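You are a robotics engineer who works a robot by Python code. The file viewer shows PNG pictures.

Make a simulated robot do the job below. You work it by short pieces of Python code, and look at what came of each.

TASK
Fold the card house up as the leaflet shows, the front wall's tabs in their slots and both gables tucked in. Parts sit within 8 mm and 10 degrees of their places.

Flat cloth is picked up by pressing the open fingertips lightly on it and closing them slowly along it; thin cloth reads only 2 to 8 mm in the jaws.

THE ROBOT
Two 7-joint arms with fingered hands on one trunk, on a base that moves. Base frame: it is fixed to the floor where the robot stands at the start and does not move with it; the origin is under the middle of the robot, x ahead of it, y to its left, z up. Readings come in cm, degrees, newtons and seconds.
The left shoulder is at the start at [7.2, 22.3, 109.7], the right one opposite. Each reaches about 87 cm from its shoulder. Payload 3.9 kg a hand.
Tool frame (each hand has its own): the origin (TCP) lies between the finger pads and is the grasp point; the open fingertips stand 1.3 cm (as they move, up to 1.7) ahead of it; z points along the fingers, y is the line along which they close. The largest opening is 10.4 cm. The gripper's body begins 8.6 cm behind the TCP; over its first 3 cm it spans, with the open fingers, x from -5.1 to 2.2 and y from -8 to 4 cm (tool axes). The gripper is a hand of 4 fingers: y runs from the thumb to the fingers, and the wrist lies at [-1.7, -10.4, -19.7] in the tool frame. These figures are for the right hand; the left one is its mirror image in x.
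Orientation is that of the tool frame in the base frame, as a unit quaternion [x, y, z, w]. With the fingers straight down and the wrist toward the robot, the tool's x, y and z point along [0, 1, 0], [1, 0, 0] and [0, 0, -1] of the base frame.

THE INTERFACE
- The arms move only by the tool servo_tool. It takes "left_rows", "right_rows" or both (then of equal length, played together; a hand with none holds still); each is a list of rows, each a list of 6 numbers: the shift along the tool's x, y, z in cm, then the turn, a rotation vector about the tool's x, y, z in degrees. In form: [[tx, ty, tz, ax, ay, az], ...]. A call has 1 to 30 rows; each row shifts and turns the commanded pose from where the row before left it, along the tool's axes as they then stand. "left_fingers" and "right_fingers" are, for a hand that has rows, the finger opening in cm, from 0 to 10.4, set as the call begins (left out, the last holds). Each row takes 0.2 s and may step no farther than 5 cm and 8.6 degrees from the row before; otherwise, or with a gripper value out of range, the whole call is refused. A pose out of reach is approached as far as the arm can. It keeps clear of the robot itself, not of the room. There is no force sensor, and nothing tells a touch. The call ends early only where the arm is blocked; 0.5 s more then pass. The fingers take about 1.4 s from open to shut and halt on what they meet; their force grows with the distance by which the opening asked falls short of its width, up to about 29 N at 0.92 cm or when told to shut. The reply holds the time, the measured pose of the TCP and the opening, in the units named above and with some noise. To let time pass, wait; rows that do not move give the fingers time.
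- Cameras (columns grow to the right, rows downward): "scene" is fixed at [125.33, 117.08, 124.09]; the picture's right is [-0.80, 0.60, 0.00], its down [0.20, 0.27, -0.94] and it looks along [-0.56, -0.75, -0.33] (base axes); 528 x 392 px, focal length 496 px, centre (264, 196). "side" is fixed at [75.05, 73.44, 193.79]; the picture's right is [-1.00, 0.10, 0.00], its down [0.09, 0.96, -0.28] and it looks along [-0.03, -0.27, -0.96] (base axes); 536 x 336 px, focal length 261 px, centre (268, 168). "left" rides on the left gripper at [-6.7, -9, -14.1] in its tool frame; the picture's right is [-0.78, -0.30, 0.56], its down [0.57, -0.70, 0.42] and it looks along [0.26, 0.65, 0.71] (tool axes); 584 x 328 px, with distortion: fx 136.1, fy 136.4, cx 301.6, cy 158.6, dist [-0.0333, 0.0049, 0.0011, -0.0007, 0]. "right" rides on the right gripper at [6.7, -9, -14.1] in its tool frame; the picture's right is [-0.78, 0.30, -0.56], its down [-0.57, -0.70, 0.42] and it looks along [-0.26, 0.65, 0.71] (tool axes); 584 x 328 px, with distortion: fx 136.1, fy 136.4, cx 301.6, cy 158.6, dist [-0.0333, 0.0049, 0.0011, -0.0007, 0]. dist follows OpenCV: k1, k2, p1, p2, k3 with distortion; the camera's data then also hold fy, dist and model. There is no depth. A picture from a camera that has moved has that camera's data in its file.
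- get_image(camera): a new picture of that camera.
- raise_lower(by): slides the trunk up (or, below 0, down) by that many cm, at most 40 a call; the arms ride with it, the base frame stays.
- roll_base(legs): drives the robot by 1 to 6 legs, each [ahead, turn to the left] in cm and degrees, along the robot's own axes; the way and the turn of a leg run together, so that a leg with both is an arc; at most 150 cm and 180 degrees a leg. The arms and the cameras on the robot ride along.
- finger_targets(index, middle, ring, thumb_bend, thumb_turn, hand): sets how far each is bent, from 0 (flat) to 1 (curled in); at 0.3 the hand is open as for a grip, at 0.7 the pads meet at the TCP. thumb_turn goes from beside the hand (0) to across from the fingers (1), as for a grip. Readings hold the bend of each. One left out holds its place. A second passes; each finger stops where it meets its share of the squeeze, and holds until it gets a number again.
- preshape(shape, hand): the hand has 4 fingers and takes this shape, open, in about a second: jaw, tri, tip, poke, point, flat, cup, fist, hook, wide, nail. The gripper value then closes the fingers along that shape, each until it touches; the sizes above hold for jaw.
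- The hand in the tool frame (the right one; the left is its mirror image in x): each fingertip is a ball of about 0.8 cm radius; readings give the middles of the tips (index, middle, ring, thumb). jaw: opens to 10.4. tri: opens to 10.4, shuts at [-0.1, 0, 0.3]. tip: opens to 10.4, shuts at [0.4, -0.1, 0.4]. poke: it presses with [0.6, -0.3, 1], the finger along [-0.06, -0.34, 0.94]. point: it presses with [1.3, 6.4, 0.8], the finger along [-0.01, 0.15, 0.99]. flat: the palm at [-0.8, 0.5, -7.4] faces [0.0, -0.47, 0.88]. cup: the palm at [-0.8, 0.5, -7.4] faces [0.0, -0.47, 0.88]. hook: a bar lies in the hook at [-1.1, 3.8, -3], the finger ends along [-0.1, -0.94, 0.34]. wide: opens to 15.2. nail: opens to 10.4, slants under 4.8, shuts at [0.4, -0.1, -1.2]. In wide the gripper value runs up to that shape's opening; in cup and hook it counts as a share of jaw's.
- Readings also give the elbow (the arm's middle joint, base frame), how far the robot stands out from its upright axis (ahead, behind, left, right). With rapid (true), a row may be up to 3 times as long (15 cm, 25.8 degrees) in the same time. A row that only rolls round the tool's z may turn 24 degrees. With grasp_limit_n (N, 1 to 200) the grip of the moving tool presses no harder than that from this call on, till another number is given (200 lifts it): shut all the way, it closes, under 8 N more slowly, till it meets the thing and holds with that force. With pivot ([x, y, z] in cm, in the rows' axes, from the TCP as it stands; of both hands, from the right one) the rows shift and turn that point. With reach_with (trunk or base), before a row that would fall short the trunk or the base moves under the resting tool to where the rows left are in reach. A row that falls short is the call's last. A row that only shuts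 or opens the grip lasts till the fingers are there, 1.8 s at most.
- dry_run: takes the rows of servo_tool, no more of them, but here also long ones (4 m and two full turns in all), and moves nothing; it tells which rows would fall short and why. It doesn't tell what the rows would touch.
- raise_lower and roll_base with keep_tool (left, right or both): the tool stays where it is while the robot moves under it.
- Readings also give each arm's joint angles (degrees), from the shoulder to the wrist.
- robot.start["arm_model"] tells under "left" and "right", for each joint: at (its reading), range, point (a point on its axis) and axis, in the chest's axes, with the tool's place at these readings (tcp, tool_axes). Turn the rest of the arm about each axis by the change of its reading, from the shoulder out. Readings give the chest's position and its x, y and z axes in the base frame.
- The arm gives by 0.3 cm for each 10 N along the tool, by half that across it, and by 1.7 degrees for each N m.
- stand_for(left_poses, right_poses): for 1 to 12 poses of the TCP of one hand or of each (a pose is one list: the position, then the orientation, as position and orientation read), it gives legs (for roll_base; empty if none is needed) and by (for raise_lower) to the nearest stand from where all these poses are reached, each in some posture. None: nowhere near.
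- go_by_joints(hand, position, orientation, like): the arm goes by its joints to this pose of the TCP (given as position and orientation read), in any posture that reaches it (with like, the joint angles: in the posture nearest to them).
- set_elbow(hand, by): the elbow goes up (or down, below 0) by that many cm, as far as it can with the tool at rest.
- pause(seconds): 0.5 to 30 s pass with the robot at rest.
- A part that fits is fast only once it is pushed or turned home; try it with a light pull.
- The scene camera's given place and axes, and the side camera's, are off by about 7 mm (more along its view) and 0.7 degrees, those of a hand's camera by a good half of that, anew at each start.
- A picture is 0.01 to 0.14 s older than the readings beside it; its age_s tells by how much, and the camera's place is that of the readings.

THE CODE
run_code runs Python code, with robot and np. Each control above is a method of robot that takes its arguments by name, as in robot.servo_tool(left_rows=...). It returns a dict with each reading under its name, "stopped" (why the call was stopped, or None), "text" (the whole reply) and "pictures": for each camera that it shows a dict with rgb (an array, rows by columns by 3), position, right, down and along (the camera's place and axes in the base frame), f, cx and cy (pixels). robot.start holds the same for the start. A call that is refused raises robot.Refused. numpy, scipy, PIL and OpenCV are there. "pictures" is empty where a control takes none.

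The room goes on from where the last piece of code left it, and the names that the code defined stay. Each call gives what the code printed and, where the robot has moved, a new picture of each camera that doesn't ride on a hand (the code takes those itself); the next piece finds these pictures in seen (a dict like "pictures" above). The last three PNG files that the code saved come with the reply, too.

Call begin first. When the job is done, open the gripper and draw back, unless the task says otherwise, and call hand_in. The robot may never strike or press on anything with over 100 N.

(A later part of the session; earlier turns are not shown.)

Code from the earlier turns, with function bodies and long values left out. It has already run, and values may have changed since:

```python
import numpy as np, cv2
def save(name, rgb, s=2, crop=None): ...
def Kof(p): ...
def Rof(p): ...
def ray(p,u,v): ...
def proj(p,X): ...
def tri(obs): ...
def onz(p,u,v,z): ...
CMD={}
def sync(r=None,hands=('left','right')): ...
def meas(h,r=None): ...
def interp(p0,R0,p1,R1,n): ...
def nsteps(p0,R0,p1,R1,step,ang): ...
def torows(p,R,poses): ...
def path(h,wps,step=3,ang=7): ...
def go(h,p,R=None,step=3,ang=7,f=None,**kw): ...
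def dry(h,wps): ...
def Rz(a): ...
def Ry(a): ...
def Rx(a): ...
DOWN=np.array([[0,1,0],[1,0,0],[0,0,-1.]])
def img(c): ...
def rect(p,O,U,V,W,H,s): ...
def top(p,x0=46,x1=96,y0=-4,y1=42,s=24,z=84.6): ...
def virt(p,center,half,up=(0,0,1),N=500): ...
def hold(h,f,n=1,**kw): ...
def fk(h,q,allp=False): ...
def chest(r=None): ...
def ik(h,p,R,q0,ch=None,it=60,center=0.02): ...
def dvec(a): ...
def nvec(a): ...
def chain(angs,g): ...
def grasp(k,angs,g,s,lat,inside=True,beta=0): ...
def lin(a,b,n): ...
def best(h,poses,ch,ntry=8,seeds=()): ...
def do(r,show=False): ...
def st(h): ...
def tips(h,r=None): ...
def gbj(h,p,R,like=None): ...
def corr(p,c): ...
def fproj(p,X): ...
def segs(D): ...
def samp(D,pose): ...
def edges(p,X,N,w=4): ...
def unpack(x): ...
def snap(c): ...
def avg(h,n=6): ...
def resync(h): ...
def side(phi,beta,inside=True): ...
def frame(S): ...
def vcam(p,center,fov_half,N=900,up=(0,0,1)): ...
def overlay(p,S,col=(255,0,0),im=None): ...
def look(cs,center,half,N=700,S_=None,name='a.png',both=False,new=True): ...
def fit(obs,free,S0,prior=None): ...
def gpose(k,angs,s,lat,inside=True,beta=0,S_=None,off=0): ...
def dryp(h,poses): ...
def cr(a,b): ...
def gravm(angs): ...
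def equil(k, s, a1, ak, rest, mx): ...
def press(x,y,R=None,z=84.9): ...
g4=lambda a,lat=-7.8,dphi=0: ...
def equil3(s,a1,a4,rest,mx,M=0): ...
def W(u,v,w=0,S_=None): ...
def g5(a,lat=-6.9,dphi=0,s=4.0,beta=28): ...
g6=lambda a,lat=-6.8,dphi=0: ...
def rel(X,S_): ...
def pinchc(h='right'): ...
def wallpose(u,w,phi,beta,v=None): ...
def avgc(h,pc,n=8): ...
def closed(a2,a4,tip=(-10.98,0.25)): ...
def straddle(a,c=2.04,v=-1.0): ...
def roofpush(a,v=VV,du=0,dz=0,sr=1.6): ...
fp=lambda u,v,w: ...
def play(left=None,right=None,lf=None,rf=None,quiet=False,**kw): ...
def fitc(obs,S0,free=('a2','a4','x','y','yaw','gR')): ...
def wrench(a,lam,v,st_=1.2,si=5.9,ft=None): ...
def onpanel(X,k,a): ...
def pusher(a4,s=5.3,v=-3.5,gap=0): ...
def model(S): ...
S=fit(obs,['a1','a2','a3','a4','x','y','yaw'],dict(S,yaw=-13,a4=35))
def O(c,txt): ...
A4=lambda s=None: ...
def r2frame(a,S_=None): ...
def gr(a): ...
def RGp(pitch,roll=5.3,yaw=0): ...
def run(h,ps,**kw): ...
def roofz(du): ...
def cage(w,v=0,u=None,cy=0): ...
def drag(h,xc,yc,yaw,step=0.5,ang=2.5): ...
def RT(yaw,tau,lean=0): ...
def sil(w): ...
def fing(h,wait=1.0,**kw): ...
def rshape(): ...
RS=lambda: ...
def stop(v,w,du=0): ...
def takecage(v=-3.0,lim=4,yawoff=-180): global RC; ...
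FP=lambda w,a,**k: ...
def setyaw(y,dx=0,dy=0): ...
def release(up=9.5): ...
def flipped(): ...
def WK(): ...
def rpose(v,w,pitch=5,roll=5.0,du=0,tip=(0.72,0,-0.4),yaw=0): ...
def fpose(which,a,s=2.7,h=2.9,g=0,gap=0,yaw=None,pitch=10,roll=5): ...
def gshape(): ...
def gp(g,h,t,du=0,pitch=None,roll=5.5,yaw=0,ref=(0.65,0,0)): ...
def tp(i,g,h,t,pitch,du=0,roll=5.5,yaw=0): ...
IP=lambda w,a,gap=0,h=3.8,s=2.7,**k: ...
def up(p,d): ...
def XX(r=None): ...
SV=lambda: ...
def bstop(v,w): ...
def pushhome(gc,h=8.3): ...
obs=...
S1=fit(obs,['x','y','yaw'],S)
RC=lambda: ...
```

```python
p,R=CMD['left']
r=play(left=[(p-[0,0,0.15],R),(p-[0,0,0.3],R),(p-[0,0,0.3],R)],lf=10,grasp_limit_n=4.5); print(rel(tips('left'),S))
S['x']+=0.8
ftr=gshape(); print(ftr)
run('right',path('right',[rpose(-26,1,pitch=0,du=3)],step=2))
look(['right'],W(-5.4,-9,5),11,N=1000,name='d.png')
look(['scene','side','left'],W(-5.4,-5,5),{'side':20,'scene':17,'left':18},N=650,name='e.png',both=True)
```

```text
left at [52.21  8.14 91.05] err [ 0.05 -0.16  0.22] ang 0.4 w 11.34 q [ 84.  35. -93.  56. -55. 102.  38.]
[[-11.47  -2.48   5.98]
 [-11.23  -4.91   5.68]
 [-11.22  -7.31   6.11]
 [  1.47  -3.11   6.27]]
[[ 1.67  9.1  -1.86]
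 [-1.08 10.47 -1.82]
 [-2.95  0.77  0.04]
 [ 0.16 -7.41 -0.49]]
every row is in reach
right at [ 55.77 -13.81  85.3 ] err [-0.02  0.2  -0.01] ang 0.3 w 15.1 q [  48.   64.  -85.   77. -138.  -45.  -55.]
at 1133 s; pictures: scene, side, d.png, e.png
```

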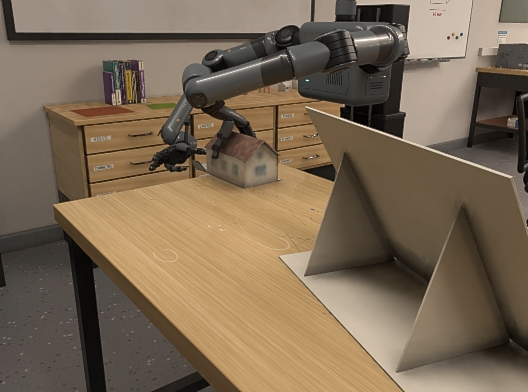

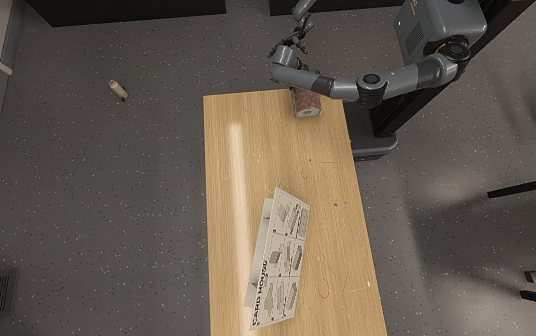

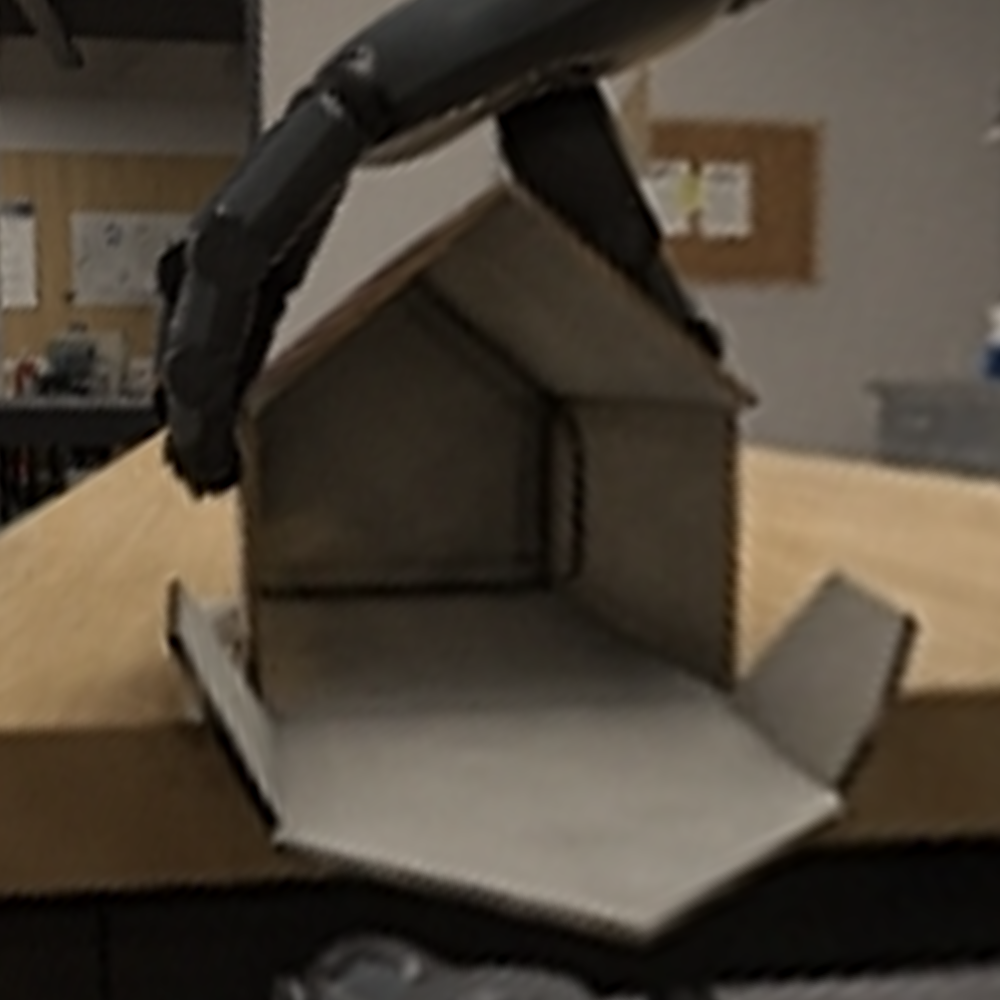

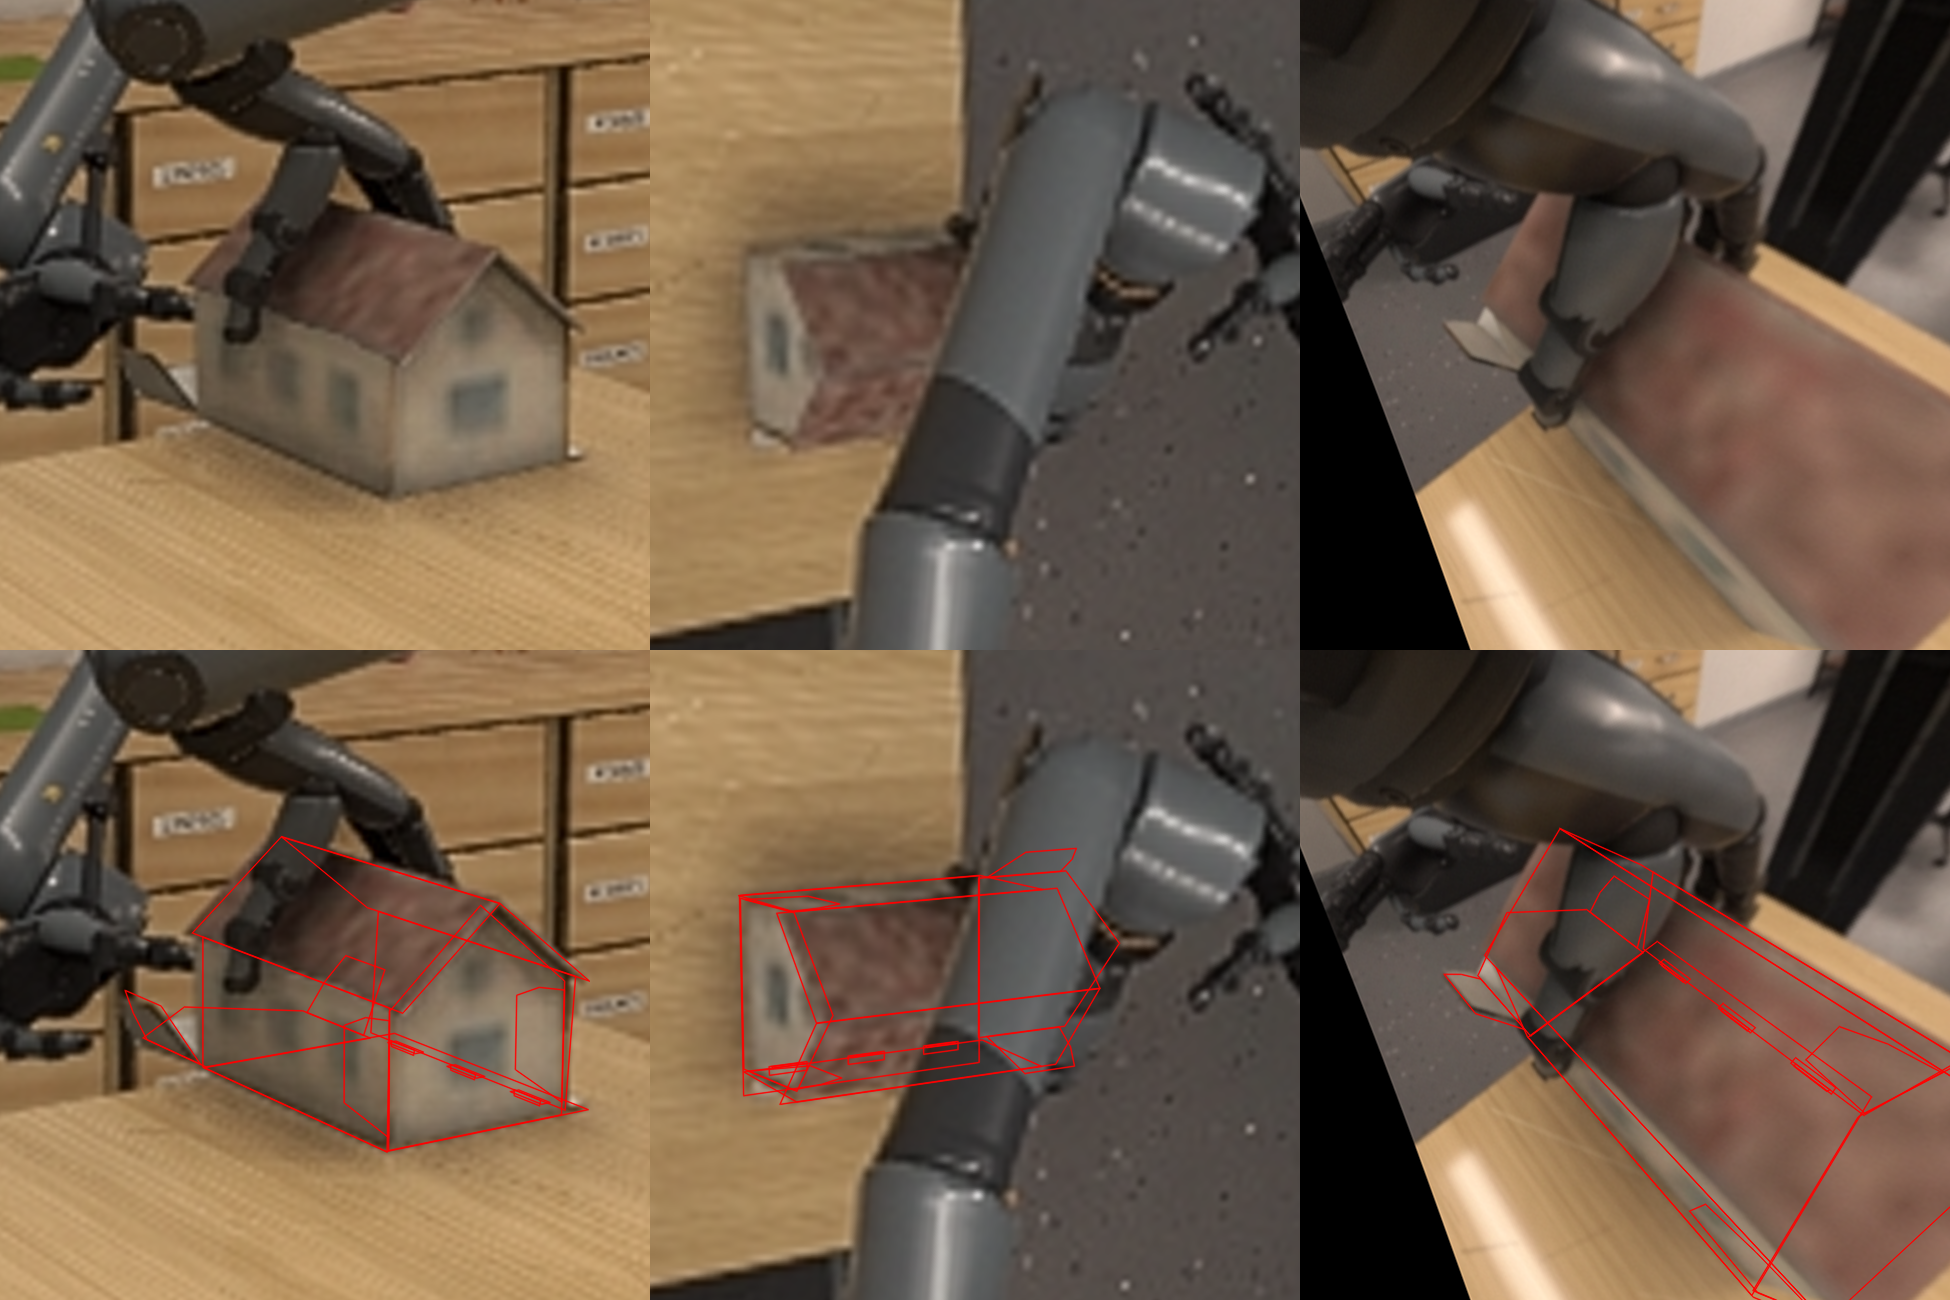

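```python
print({k:np.round(rel(v,S),1).tolist() for k,v in model(S)[0].items() if k[:2]=='fR'})
obs=O('right','r11R 510 186;r10R 754 401;r21R 248 412;flfR 734 690;gRap 648 932;gRf1 841 808;gRn1 278 843;flfL 553 588')+O('scene','r11L 497 255;r21L 582 326;r10L 400 363;flfL 391 496;flnL 583 456;r10R 189 285')+O('side','flnL 102 445;flfL 99 255')
S1=fit(obs,['x','y','yaw','gR','a1','a2','a3'],S)
S1=fit(O('right','fRfb 835 572;fRfc 915 620;fRnb 175 582;fRnc 170 638'),['fRf','fRn'],S1)
look(['right','scene'],W(-5.4,-9,5),{'right':11,'scene':14},N=900,name='d.png',S_=S1,new=False)
```

```text
{'fRna': [-10.6, -9.1, 0.0], 'fRnb': [-12.5, -9.8, 3.3], 'fRnc': [-12.5, -13.8, 3.3], 'fRnd': [-11.6, -14.6, 1.7], 'fRne': [-10.6, -14.8, 0.0], 'fRfa': [-0.2, -9.1, 0.0], 'fRfb': [1.7, -9.8, 3.3], 'fRfc': [1.7, -13.8, 3.3], 'fRfd': [0.8, -14.6, 1.7], 'fRfe': [-0.2, -14.8, 0.0]}
{'x': 58.04, 'y': 11.26, 'yaw': 1.24, 'gR': -1.94, 'a1': 89.02, 'a2': 51.36, 'a3': 79.65} res [0.04 0.14 0.06 0.52 0.03 0.15 0.05 0.44 0.23 0.14 0.14 0.15 0.17 0.26
 0.31 0.38]
{'fRf': 58.67, 'fRn': 63.41} res [0.2  0.1  0.21 0.1 ]
at 1133 s; pictures: d.png
```

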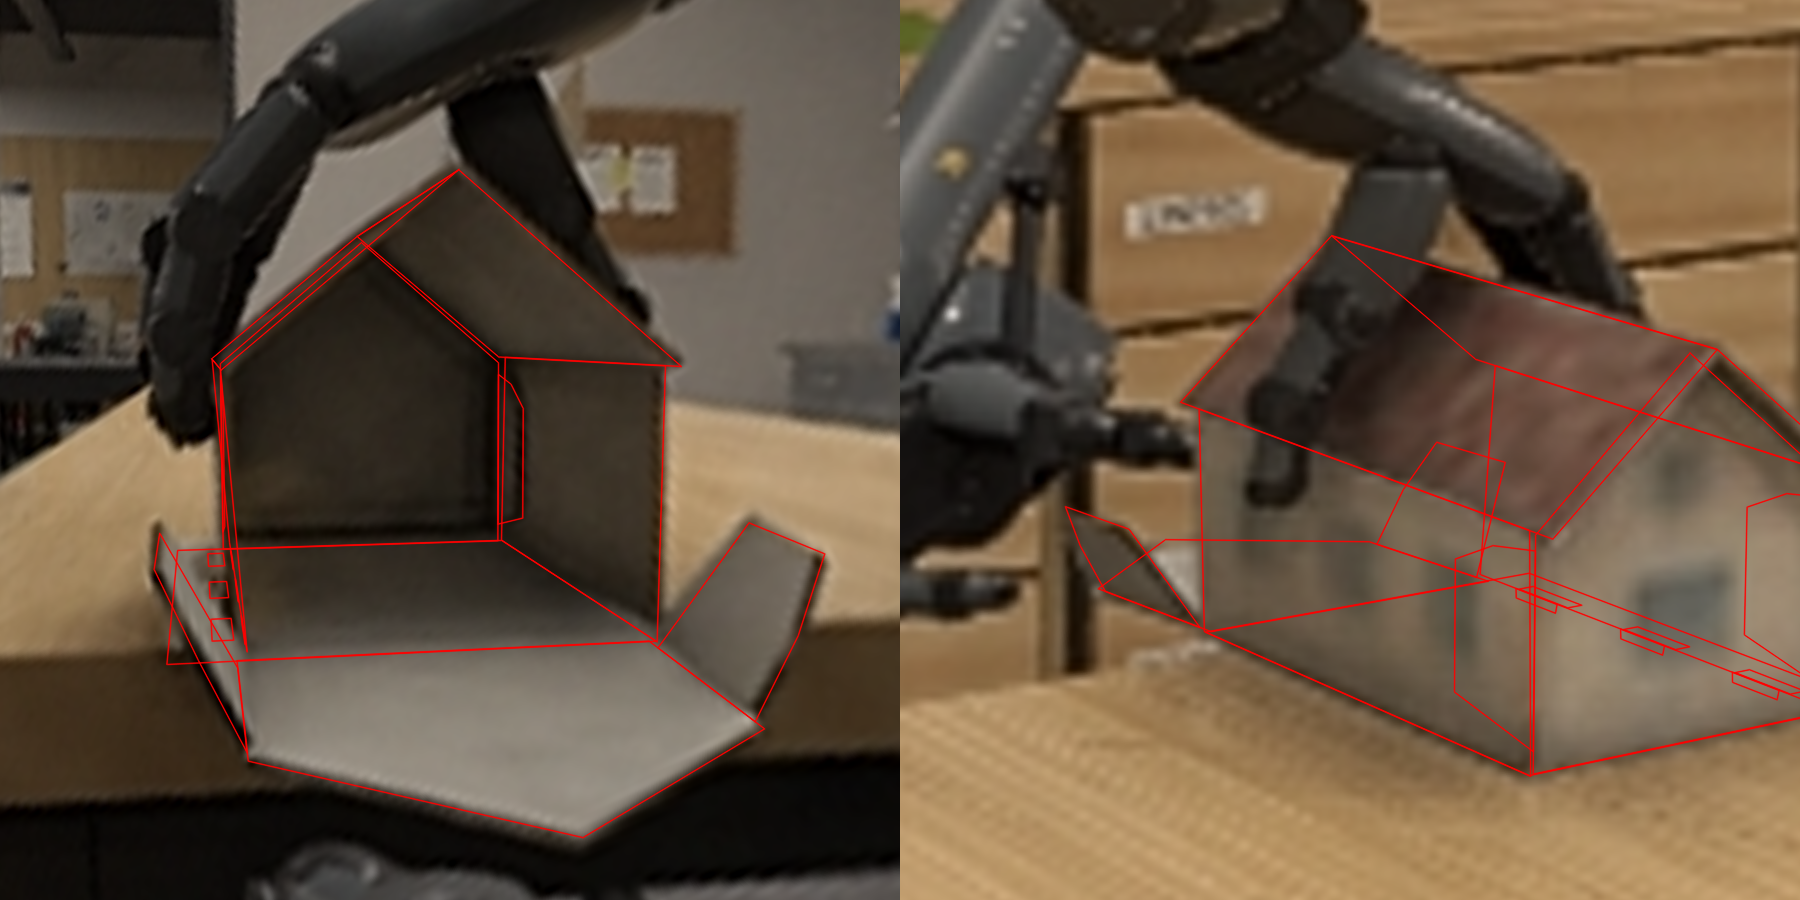

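```python
S.update({k:S1[k] for k in ('x','y','yaw','gR','fRf','fRn')})
import linecache
ks=sorted([k for k in linecache.cache if k.startswith('code')],key=lambda k:int(k[4:]))
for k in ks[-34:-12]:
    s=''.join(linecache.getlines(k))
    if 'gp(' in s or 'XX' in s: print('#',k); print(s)
```

```text
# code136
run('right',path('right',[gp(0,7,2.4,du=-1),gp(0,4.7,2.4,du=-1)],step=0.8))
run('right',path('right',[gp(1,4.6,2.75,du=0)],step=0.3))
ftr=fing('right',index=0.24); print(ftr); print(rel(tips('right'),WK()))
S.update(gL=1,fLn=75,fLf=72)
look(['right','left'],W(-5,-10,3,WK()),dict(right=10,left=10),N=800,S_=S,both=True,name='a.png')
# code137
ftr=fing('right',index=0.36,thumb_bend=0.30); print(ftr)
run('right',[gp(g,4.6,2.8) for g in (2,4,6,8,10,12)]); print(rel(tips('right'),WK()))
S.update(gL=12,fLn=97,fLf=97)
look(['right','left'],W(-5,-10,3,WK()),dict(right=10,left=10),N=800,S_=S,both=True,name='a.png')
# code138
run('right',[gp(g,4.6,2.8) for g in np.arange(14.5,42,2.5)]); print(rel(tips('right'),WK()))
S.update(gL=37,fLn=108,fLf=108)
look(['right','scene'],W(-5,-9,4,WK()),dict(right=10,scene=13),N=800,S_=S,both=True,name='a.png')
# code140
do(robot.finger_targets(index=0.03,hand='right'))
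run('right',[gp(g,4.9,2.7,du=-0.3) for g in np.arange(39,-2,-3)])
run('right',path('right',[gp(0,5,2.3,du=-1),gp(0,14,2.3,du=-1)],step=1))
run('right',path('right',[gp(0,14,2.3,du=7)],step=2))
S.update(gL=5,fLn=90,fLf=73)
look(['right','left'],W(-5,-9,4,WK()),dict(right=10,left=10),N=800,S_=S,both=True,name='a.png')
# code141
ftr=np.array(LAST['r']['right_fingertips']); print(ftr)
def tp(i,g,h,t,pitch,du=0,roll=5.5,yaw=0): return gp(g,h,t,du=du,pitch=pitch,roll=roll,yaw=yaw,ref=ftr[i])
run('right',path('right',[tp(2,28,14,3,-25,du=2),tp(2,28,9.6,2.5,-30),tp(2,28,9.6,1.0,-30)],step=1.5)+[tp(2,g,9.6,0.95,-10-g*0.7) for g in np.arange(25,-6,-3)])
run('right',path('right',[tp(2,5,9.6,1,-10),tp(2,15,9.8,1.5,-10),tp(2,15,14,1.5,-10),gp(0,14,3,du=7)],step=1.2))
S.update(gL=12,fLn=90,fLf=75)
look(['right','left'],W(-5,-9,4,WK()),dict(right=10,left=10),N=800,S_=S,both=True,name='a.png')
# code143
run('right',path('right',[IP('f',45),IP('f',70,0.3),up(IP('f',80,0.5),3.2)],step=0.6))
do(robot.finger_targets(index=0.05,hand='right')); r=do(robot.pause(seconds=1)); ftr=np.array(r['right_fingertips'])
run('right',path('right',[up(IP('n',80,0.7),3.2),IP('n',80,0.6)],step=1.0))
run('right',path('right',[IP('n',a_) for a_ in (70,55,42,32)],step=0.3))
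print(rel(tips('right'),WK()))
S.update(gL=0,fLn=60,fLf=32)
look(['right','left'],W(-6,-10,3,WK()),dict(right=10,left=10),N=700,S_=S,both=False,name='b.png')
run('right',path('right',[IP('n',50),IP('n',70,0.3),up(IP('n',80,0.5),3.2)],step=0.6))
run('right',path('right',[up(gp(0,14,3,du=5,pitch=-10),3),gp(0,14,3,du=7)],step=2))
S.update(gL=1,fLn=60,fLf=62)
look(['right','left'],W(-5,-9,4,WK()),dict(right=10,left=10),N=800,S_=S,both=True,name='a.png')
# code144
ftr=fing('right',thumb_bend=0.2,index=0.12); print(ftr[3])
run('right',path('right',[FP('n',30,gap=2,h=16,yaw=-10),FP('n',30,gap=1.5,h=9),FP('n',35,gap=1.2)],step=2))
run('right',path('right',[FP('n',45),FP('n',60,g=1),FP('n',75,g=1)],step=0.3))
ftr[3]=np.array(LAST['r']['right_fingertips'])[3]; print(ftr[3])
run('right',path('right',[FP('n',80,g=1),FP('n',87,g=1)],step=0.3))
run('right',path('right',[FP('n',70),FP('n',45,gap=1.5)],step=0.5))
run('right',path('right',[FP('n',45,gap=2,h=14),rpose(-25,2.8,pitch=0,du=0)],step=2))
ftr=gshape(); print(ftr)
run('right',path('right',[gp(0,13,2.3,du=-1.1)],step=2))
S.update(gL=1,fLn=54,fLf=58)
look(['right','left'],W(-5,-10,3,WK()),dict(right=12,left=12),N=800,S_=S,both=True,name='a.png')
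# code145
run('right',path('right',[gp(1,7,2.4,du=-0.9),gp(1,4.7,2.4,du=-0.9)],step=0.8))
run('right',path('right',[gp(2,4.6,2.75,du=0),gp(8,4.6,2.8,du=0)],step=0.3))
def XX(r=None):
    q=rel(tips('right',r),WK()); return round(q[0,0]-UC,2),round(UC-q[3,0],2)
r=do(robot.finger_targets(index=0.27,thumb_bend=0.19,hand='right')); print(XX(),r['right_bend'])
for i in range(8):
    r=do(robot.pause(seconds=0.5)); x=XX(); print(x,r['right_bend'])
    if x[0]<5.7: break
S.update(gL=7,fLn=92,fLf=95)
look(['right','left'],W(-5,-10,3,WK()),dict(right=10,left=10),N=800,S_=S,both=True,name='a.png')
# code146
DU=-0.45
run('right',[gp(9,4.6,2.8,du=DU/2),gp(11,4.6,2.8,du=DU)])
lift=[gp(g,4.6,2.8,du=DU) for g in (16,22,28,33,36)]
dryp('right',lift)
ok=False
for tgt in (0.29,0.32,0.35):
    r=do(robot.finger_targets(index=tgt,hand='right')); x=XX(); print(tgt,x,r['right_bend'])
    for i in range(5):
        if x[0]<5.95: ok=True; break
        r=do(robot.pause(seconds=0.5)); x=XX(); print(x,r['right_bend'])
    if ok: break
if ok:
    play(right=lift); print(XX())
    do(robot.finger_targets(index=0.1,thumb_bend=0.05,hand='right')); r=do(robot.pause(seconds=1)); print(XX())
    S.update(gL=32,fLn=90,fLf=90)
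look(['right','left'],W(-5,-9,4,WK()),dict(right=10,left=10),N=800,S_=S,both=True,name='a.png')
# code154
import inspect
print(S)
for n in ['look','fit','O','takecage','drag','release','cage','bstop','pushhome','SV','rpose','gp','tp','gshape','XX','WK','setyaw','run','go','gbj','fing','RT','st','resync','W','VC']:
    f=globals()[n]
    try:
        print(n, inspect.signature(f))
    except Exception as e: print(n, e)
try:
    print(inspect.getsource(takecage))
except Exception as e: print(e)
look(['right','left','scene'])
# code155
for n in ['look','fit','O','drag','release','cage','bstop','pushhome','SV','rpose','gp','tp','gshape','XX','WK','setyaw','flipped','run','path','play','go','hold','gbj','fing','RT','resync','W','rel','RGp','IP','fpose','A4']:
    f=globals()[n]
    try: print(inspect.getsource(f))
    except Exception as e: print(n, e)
at 1133 s; pictures: none, as the robot has not moved
```

```python
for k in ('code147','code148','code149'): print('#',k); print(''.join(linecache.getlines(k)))
run('right',path('right',[gp(0,15,2.3,du=-1.1),gp(0,13,2.3,du=-1.1)],step=1.5))
run('right',path('right',[gp(0,7,2.4,du=-0.9),gp(1,4.7,2.4,du=-0.9)],step=0.8))
print(rel(tips('right'),WK()),XX())
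look(['right','left'],W(-5,-10,3,WK()),dict(right=10,left=10),N=800,S_=S,both=True,name='a.png')
```

```text
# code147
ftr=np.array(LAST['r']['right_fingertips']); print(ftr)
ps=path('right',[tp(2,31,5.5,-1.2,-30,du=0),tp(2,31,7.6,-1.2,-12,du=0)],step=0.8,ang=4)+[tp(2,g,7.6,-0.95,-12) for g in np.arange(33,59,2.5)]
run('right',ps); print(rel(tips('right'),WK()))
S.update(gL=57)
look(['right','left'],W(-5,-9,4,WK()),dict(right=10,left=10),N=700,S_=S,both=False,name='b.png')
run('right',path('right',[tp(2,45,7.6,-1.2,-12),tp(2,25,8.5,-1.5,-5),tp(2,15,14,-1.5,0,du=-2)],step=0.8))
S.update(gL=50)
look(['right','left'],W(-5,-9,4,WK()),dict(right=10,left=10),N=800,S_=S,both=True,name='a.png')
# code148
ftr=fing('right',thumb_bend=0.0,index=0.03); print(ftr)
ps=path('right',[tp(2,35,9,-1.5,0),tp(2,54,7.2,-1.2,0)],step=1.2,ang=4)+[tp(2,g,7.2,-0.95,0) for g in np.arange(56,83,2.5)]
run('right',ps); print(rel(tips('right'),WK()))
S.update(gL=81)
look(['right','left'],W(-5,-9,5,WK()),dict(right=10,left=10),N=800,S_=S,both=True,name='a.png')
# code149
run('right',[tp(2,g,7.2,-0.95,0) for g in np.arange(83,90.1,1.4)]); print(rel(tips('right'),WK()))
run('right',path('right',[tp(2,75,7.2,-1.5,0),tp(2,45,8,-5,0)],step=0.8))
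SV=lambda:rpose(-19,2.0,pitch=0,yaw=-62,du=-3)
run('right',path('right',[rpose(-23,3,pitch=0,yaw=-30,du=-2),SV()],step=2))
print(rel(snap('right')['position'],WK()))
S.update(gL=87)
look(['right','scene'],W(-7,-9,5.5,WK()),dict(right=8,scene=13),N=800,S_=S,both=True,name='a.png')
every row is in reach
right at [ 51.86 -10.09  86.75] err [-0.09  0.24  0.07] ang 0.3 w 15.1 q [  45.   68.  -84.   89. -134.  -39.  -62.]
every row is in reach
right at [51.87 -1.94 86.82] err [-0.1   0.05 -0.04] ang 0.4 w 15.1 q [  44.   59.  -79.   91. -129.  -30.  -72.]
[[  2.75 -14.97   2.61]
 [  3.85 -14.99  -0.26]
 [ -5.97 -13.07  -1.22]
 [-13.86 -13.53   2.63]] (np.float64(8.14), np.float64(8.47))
at 1137 s; pictures: scene, side, a.png
```

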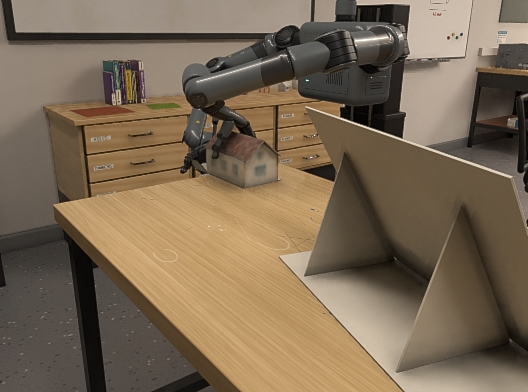

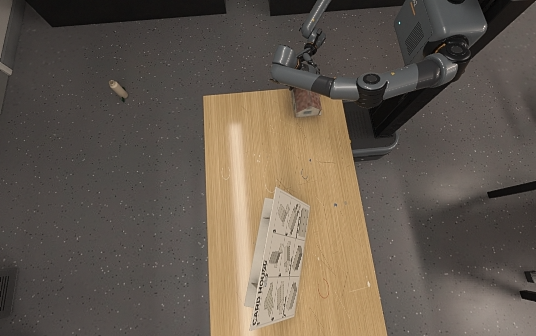

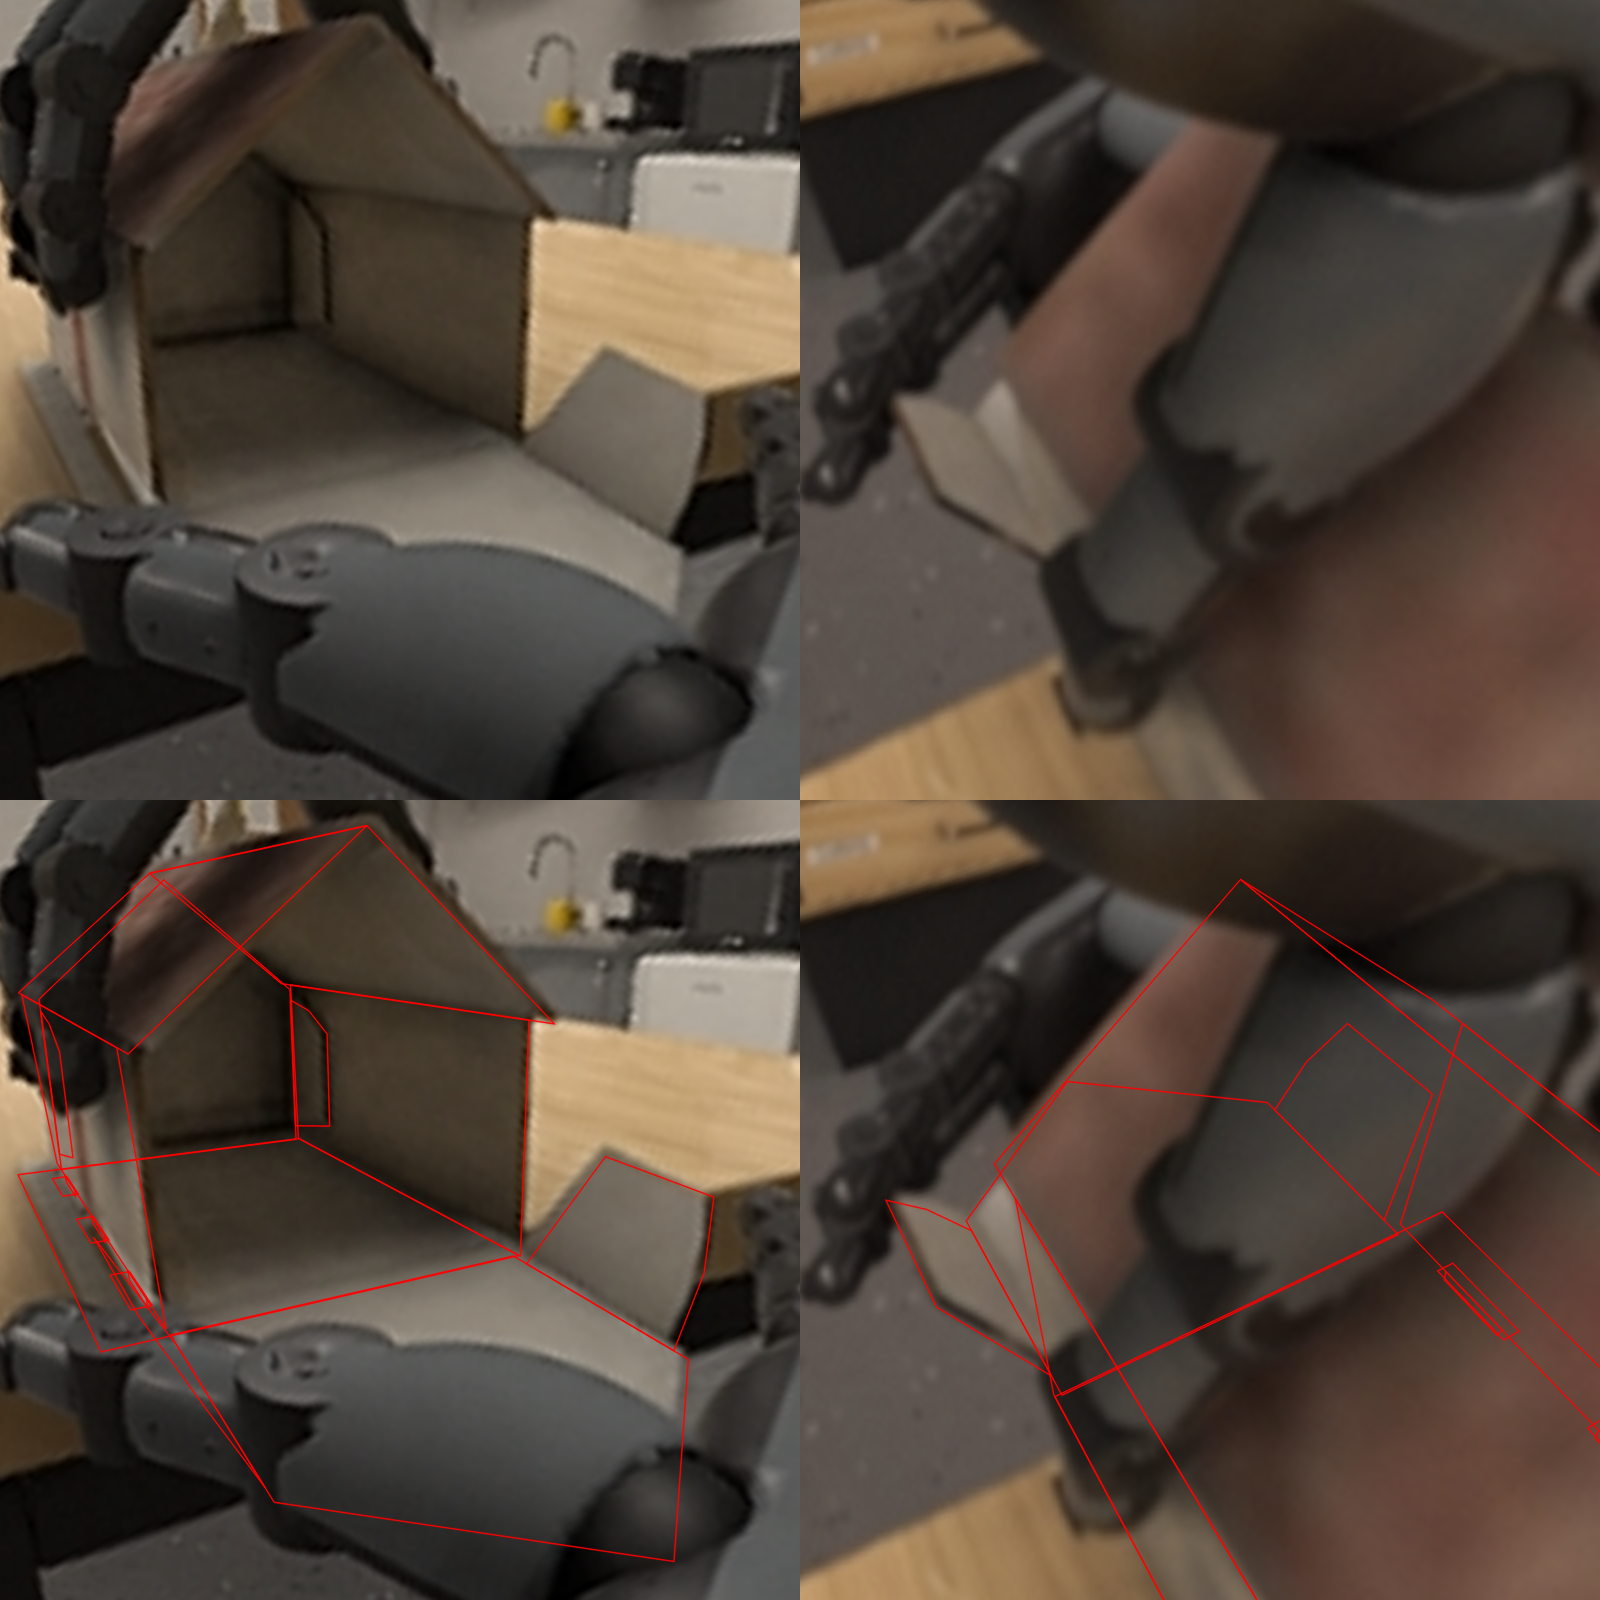

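```python
run('right',path('right',[gp(2,4.6,2.75,du=0),gp(8,4.6,2.8,du=0)],step=0.3))
r=do(robot.finger_targets(index=0.27,thumb_bend=0.19,hand='right')); print(XX(),r['right_bend'])
for i in range(8):
    r=do(robot.pause(seconds=0.5)); x=XX(); print(x,r['right_bend'])
    if x[0]<5.7 or x[1]<5.5: break
S.update(gR=7,fRn=90,fRf=85)
look(['right','left'],W(-5,-10,3,WK()),dict(right=10,left=10),N=800,S_=S,both=True,name='a.png')
```

```text
every row is in reach
right at [52.73 -1.53 87.71] err [-0.13  0.03 -0.09] ang 0.4 w 14.63 q [  48.   62.  -79.   95. -128.  -21.  -74.]
(np.float64(7.26), np.float64(6.98)) [0.2, 0.0, 0.7, 0.12, 0.96]
(np.float64(7.09), np.float64(6.98)) [0.21, 0.0, 0.7, 0.14, 0.96]
(np.float64(6.98), np.float64(6.97)) [0.22, 0.0, 0.7, 0.14, 0.96]
(np.float64(6.98), np.float64(6.97)) [0.22, 0.0, 0.7, 0.14, 0.96]
(np.float64(6.98), np.float64(6.97)) [0.22, 0.0, 0.7, 0.14, 0.96]
(np.float64(6.98), np.float64(6.97)) [0.22, 0.0, 0.7, 0.14, 0.96]
(np.float64(6.98), np.float64(6.97)) [0.22, 0.0, 0.7, 0.14, 0.96]
(np.float64(6.98), np.float64(6.97)) [0.22, 0.0, 0.7, 0.14, 0.96]
(np.float64(6.98), np.float64(6.97)) [0.22, 0.0, 0.7, 0.14, 0.96]
at 1144 s; pictures: scene, side, a.png
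```

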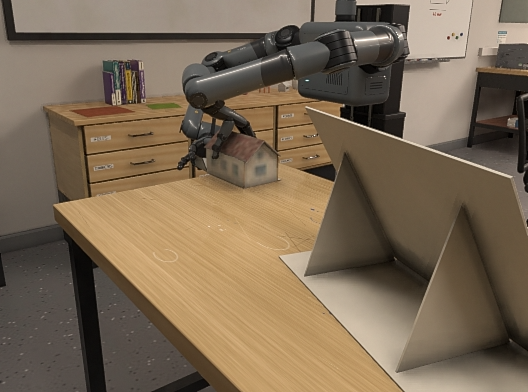

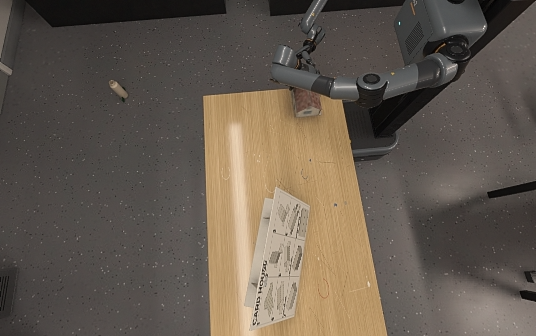

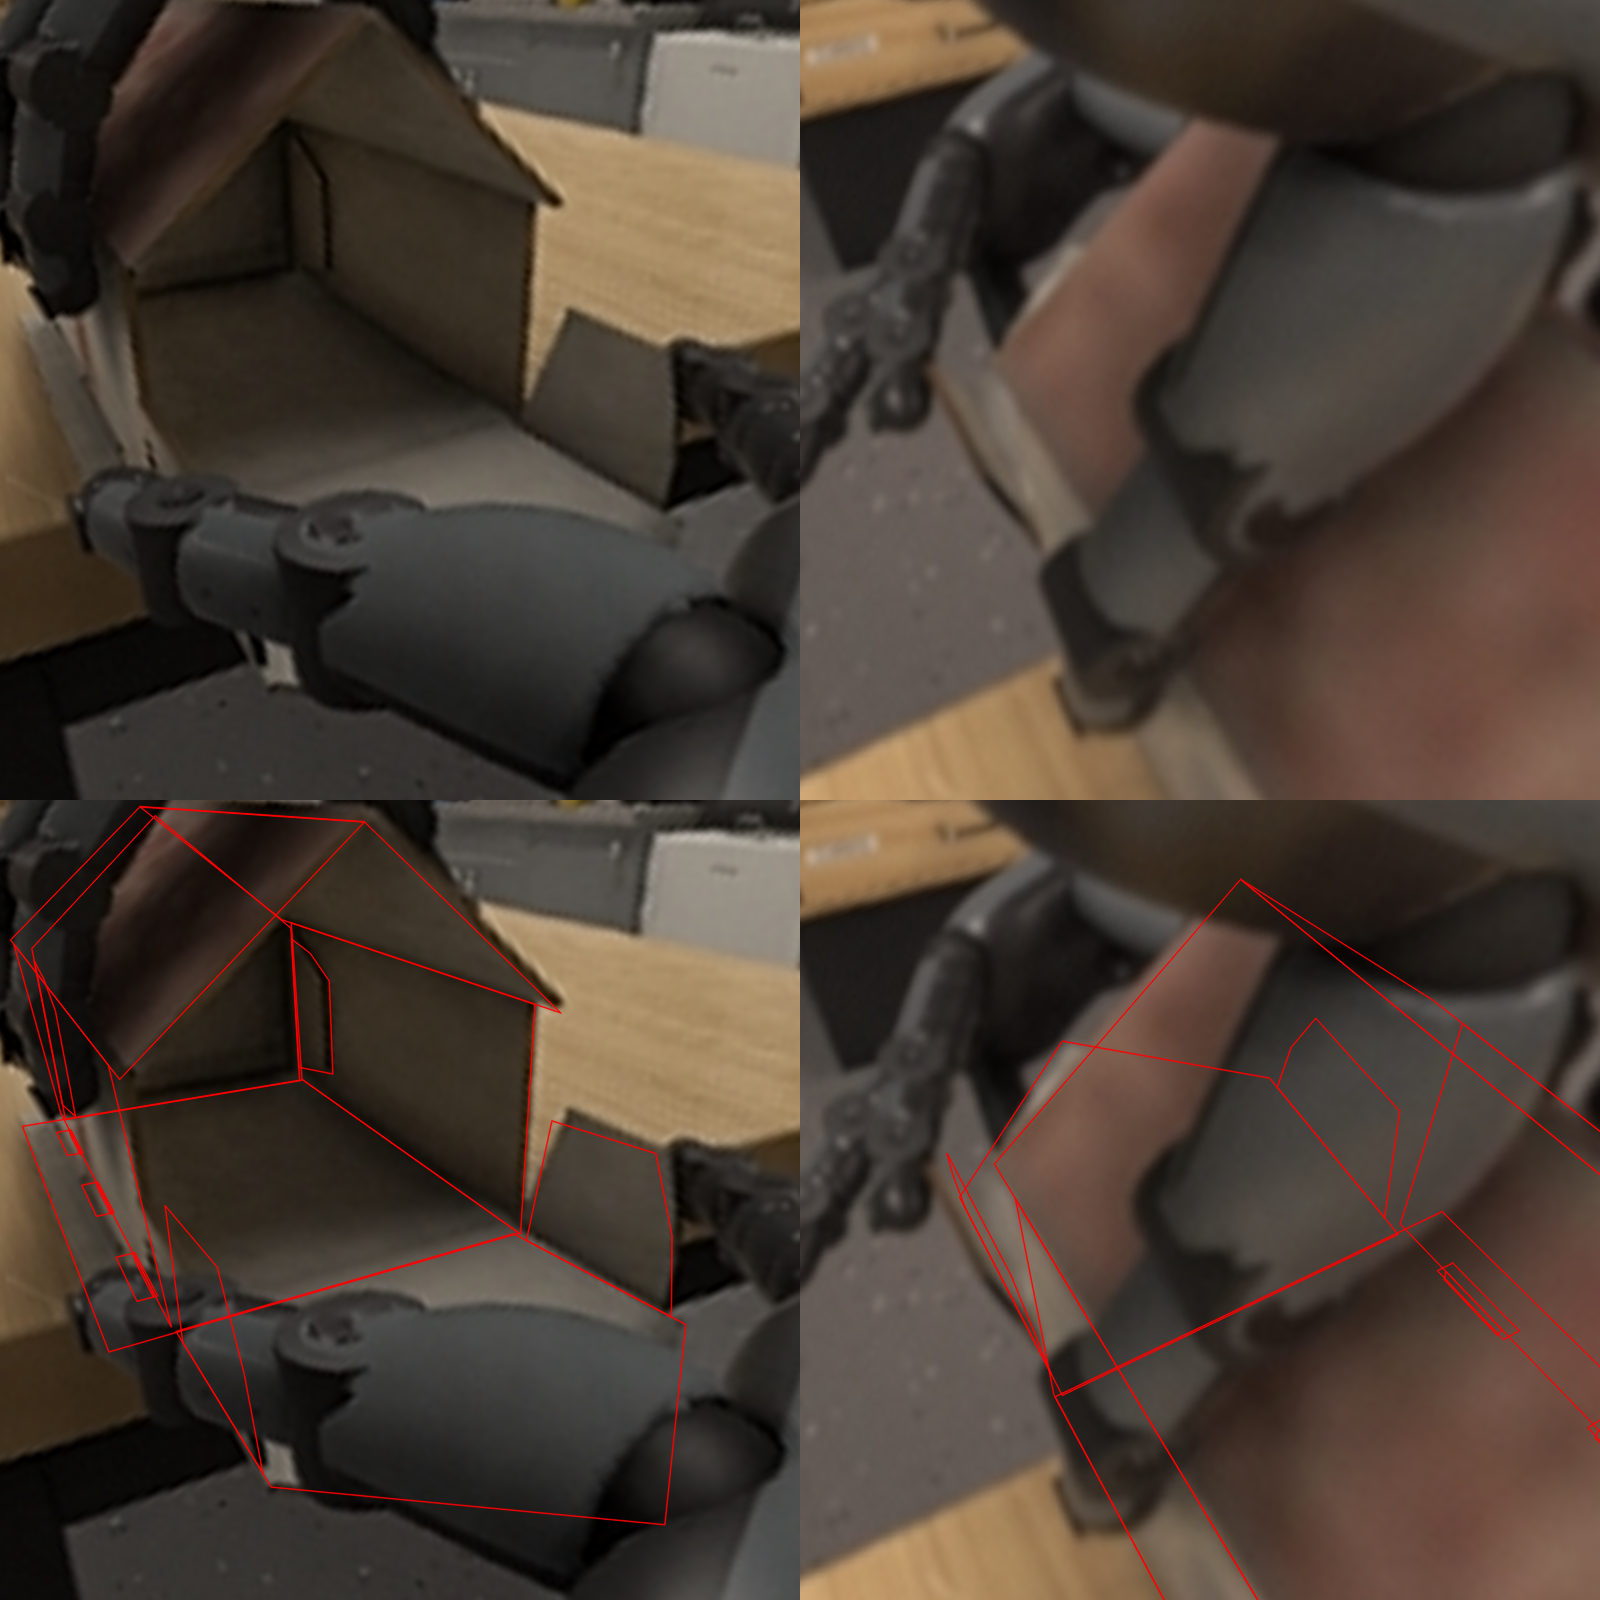

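```python
ti,tt=0.27,0.19
def step_(di,dt,n=3):
    global ti,tt
    ti+=di; tt+=dt; kw={}
    if di: kw['index']=ti
    if dt: kw['thumb_bend']=tt
    r=do(robot.finger_targets(hand='right',**kw)); x=XX(); print(round(ti,3),round(tt,3),[float(v) for v in x],r['right_bend'])
    for i in range(n):
        if min(x)<5.8: break
        r=do(robot.pause(seconds=0.5)); x=XX(); print('   ',[float(v) for v in x],r['right_bend'])
    return x
x=step_(0.03,0.03)
S.update(gR=7,fRn=88,fRf=88)
look(['right','left'],W(-5,-10,3,WK()),dict(right=10,left=10),N=800,S_=S,both=True,name='a.png')
```

```text
0.3 0.22 [6.55, 6.7] [0.25, 0.0, 0.69, 0.36, 0.96]
    [6.57, 6.81] [0.25, 0.0, 0.7, 0.21, 0.96]
    [6.57, 6.81] [0.25, 0.0, 0.7, 0.21, 0.96]
    [6.56, 6.82] [0.25, 0.0, 0.7, 0.21, 0.96]
at 1147 s; pictures: scene, side, a.png
```

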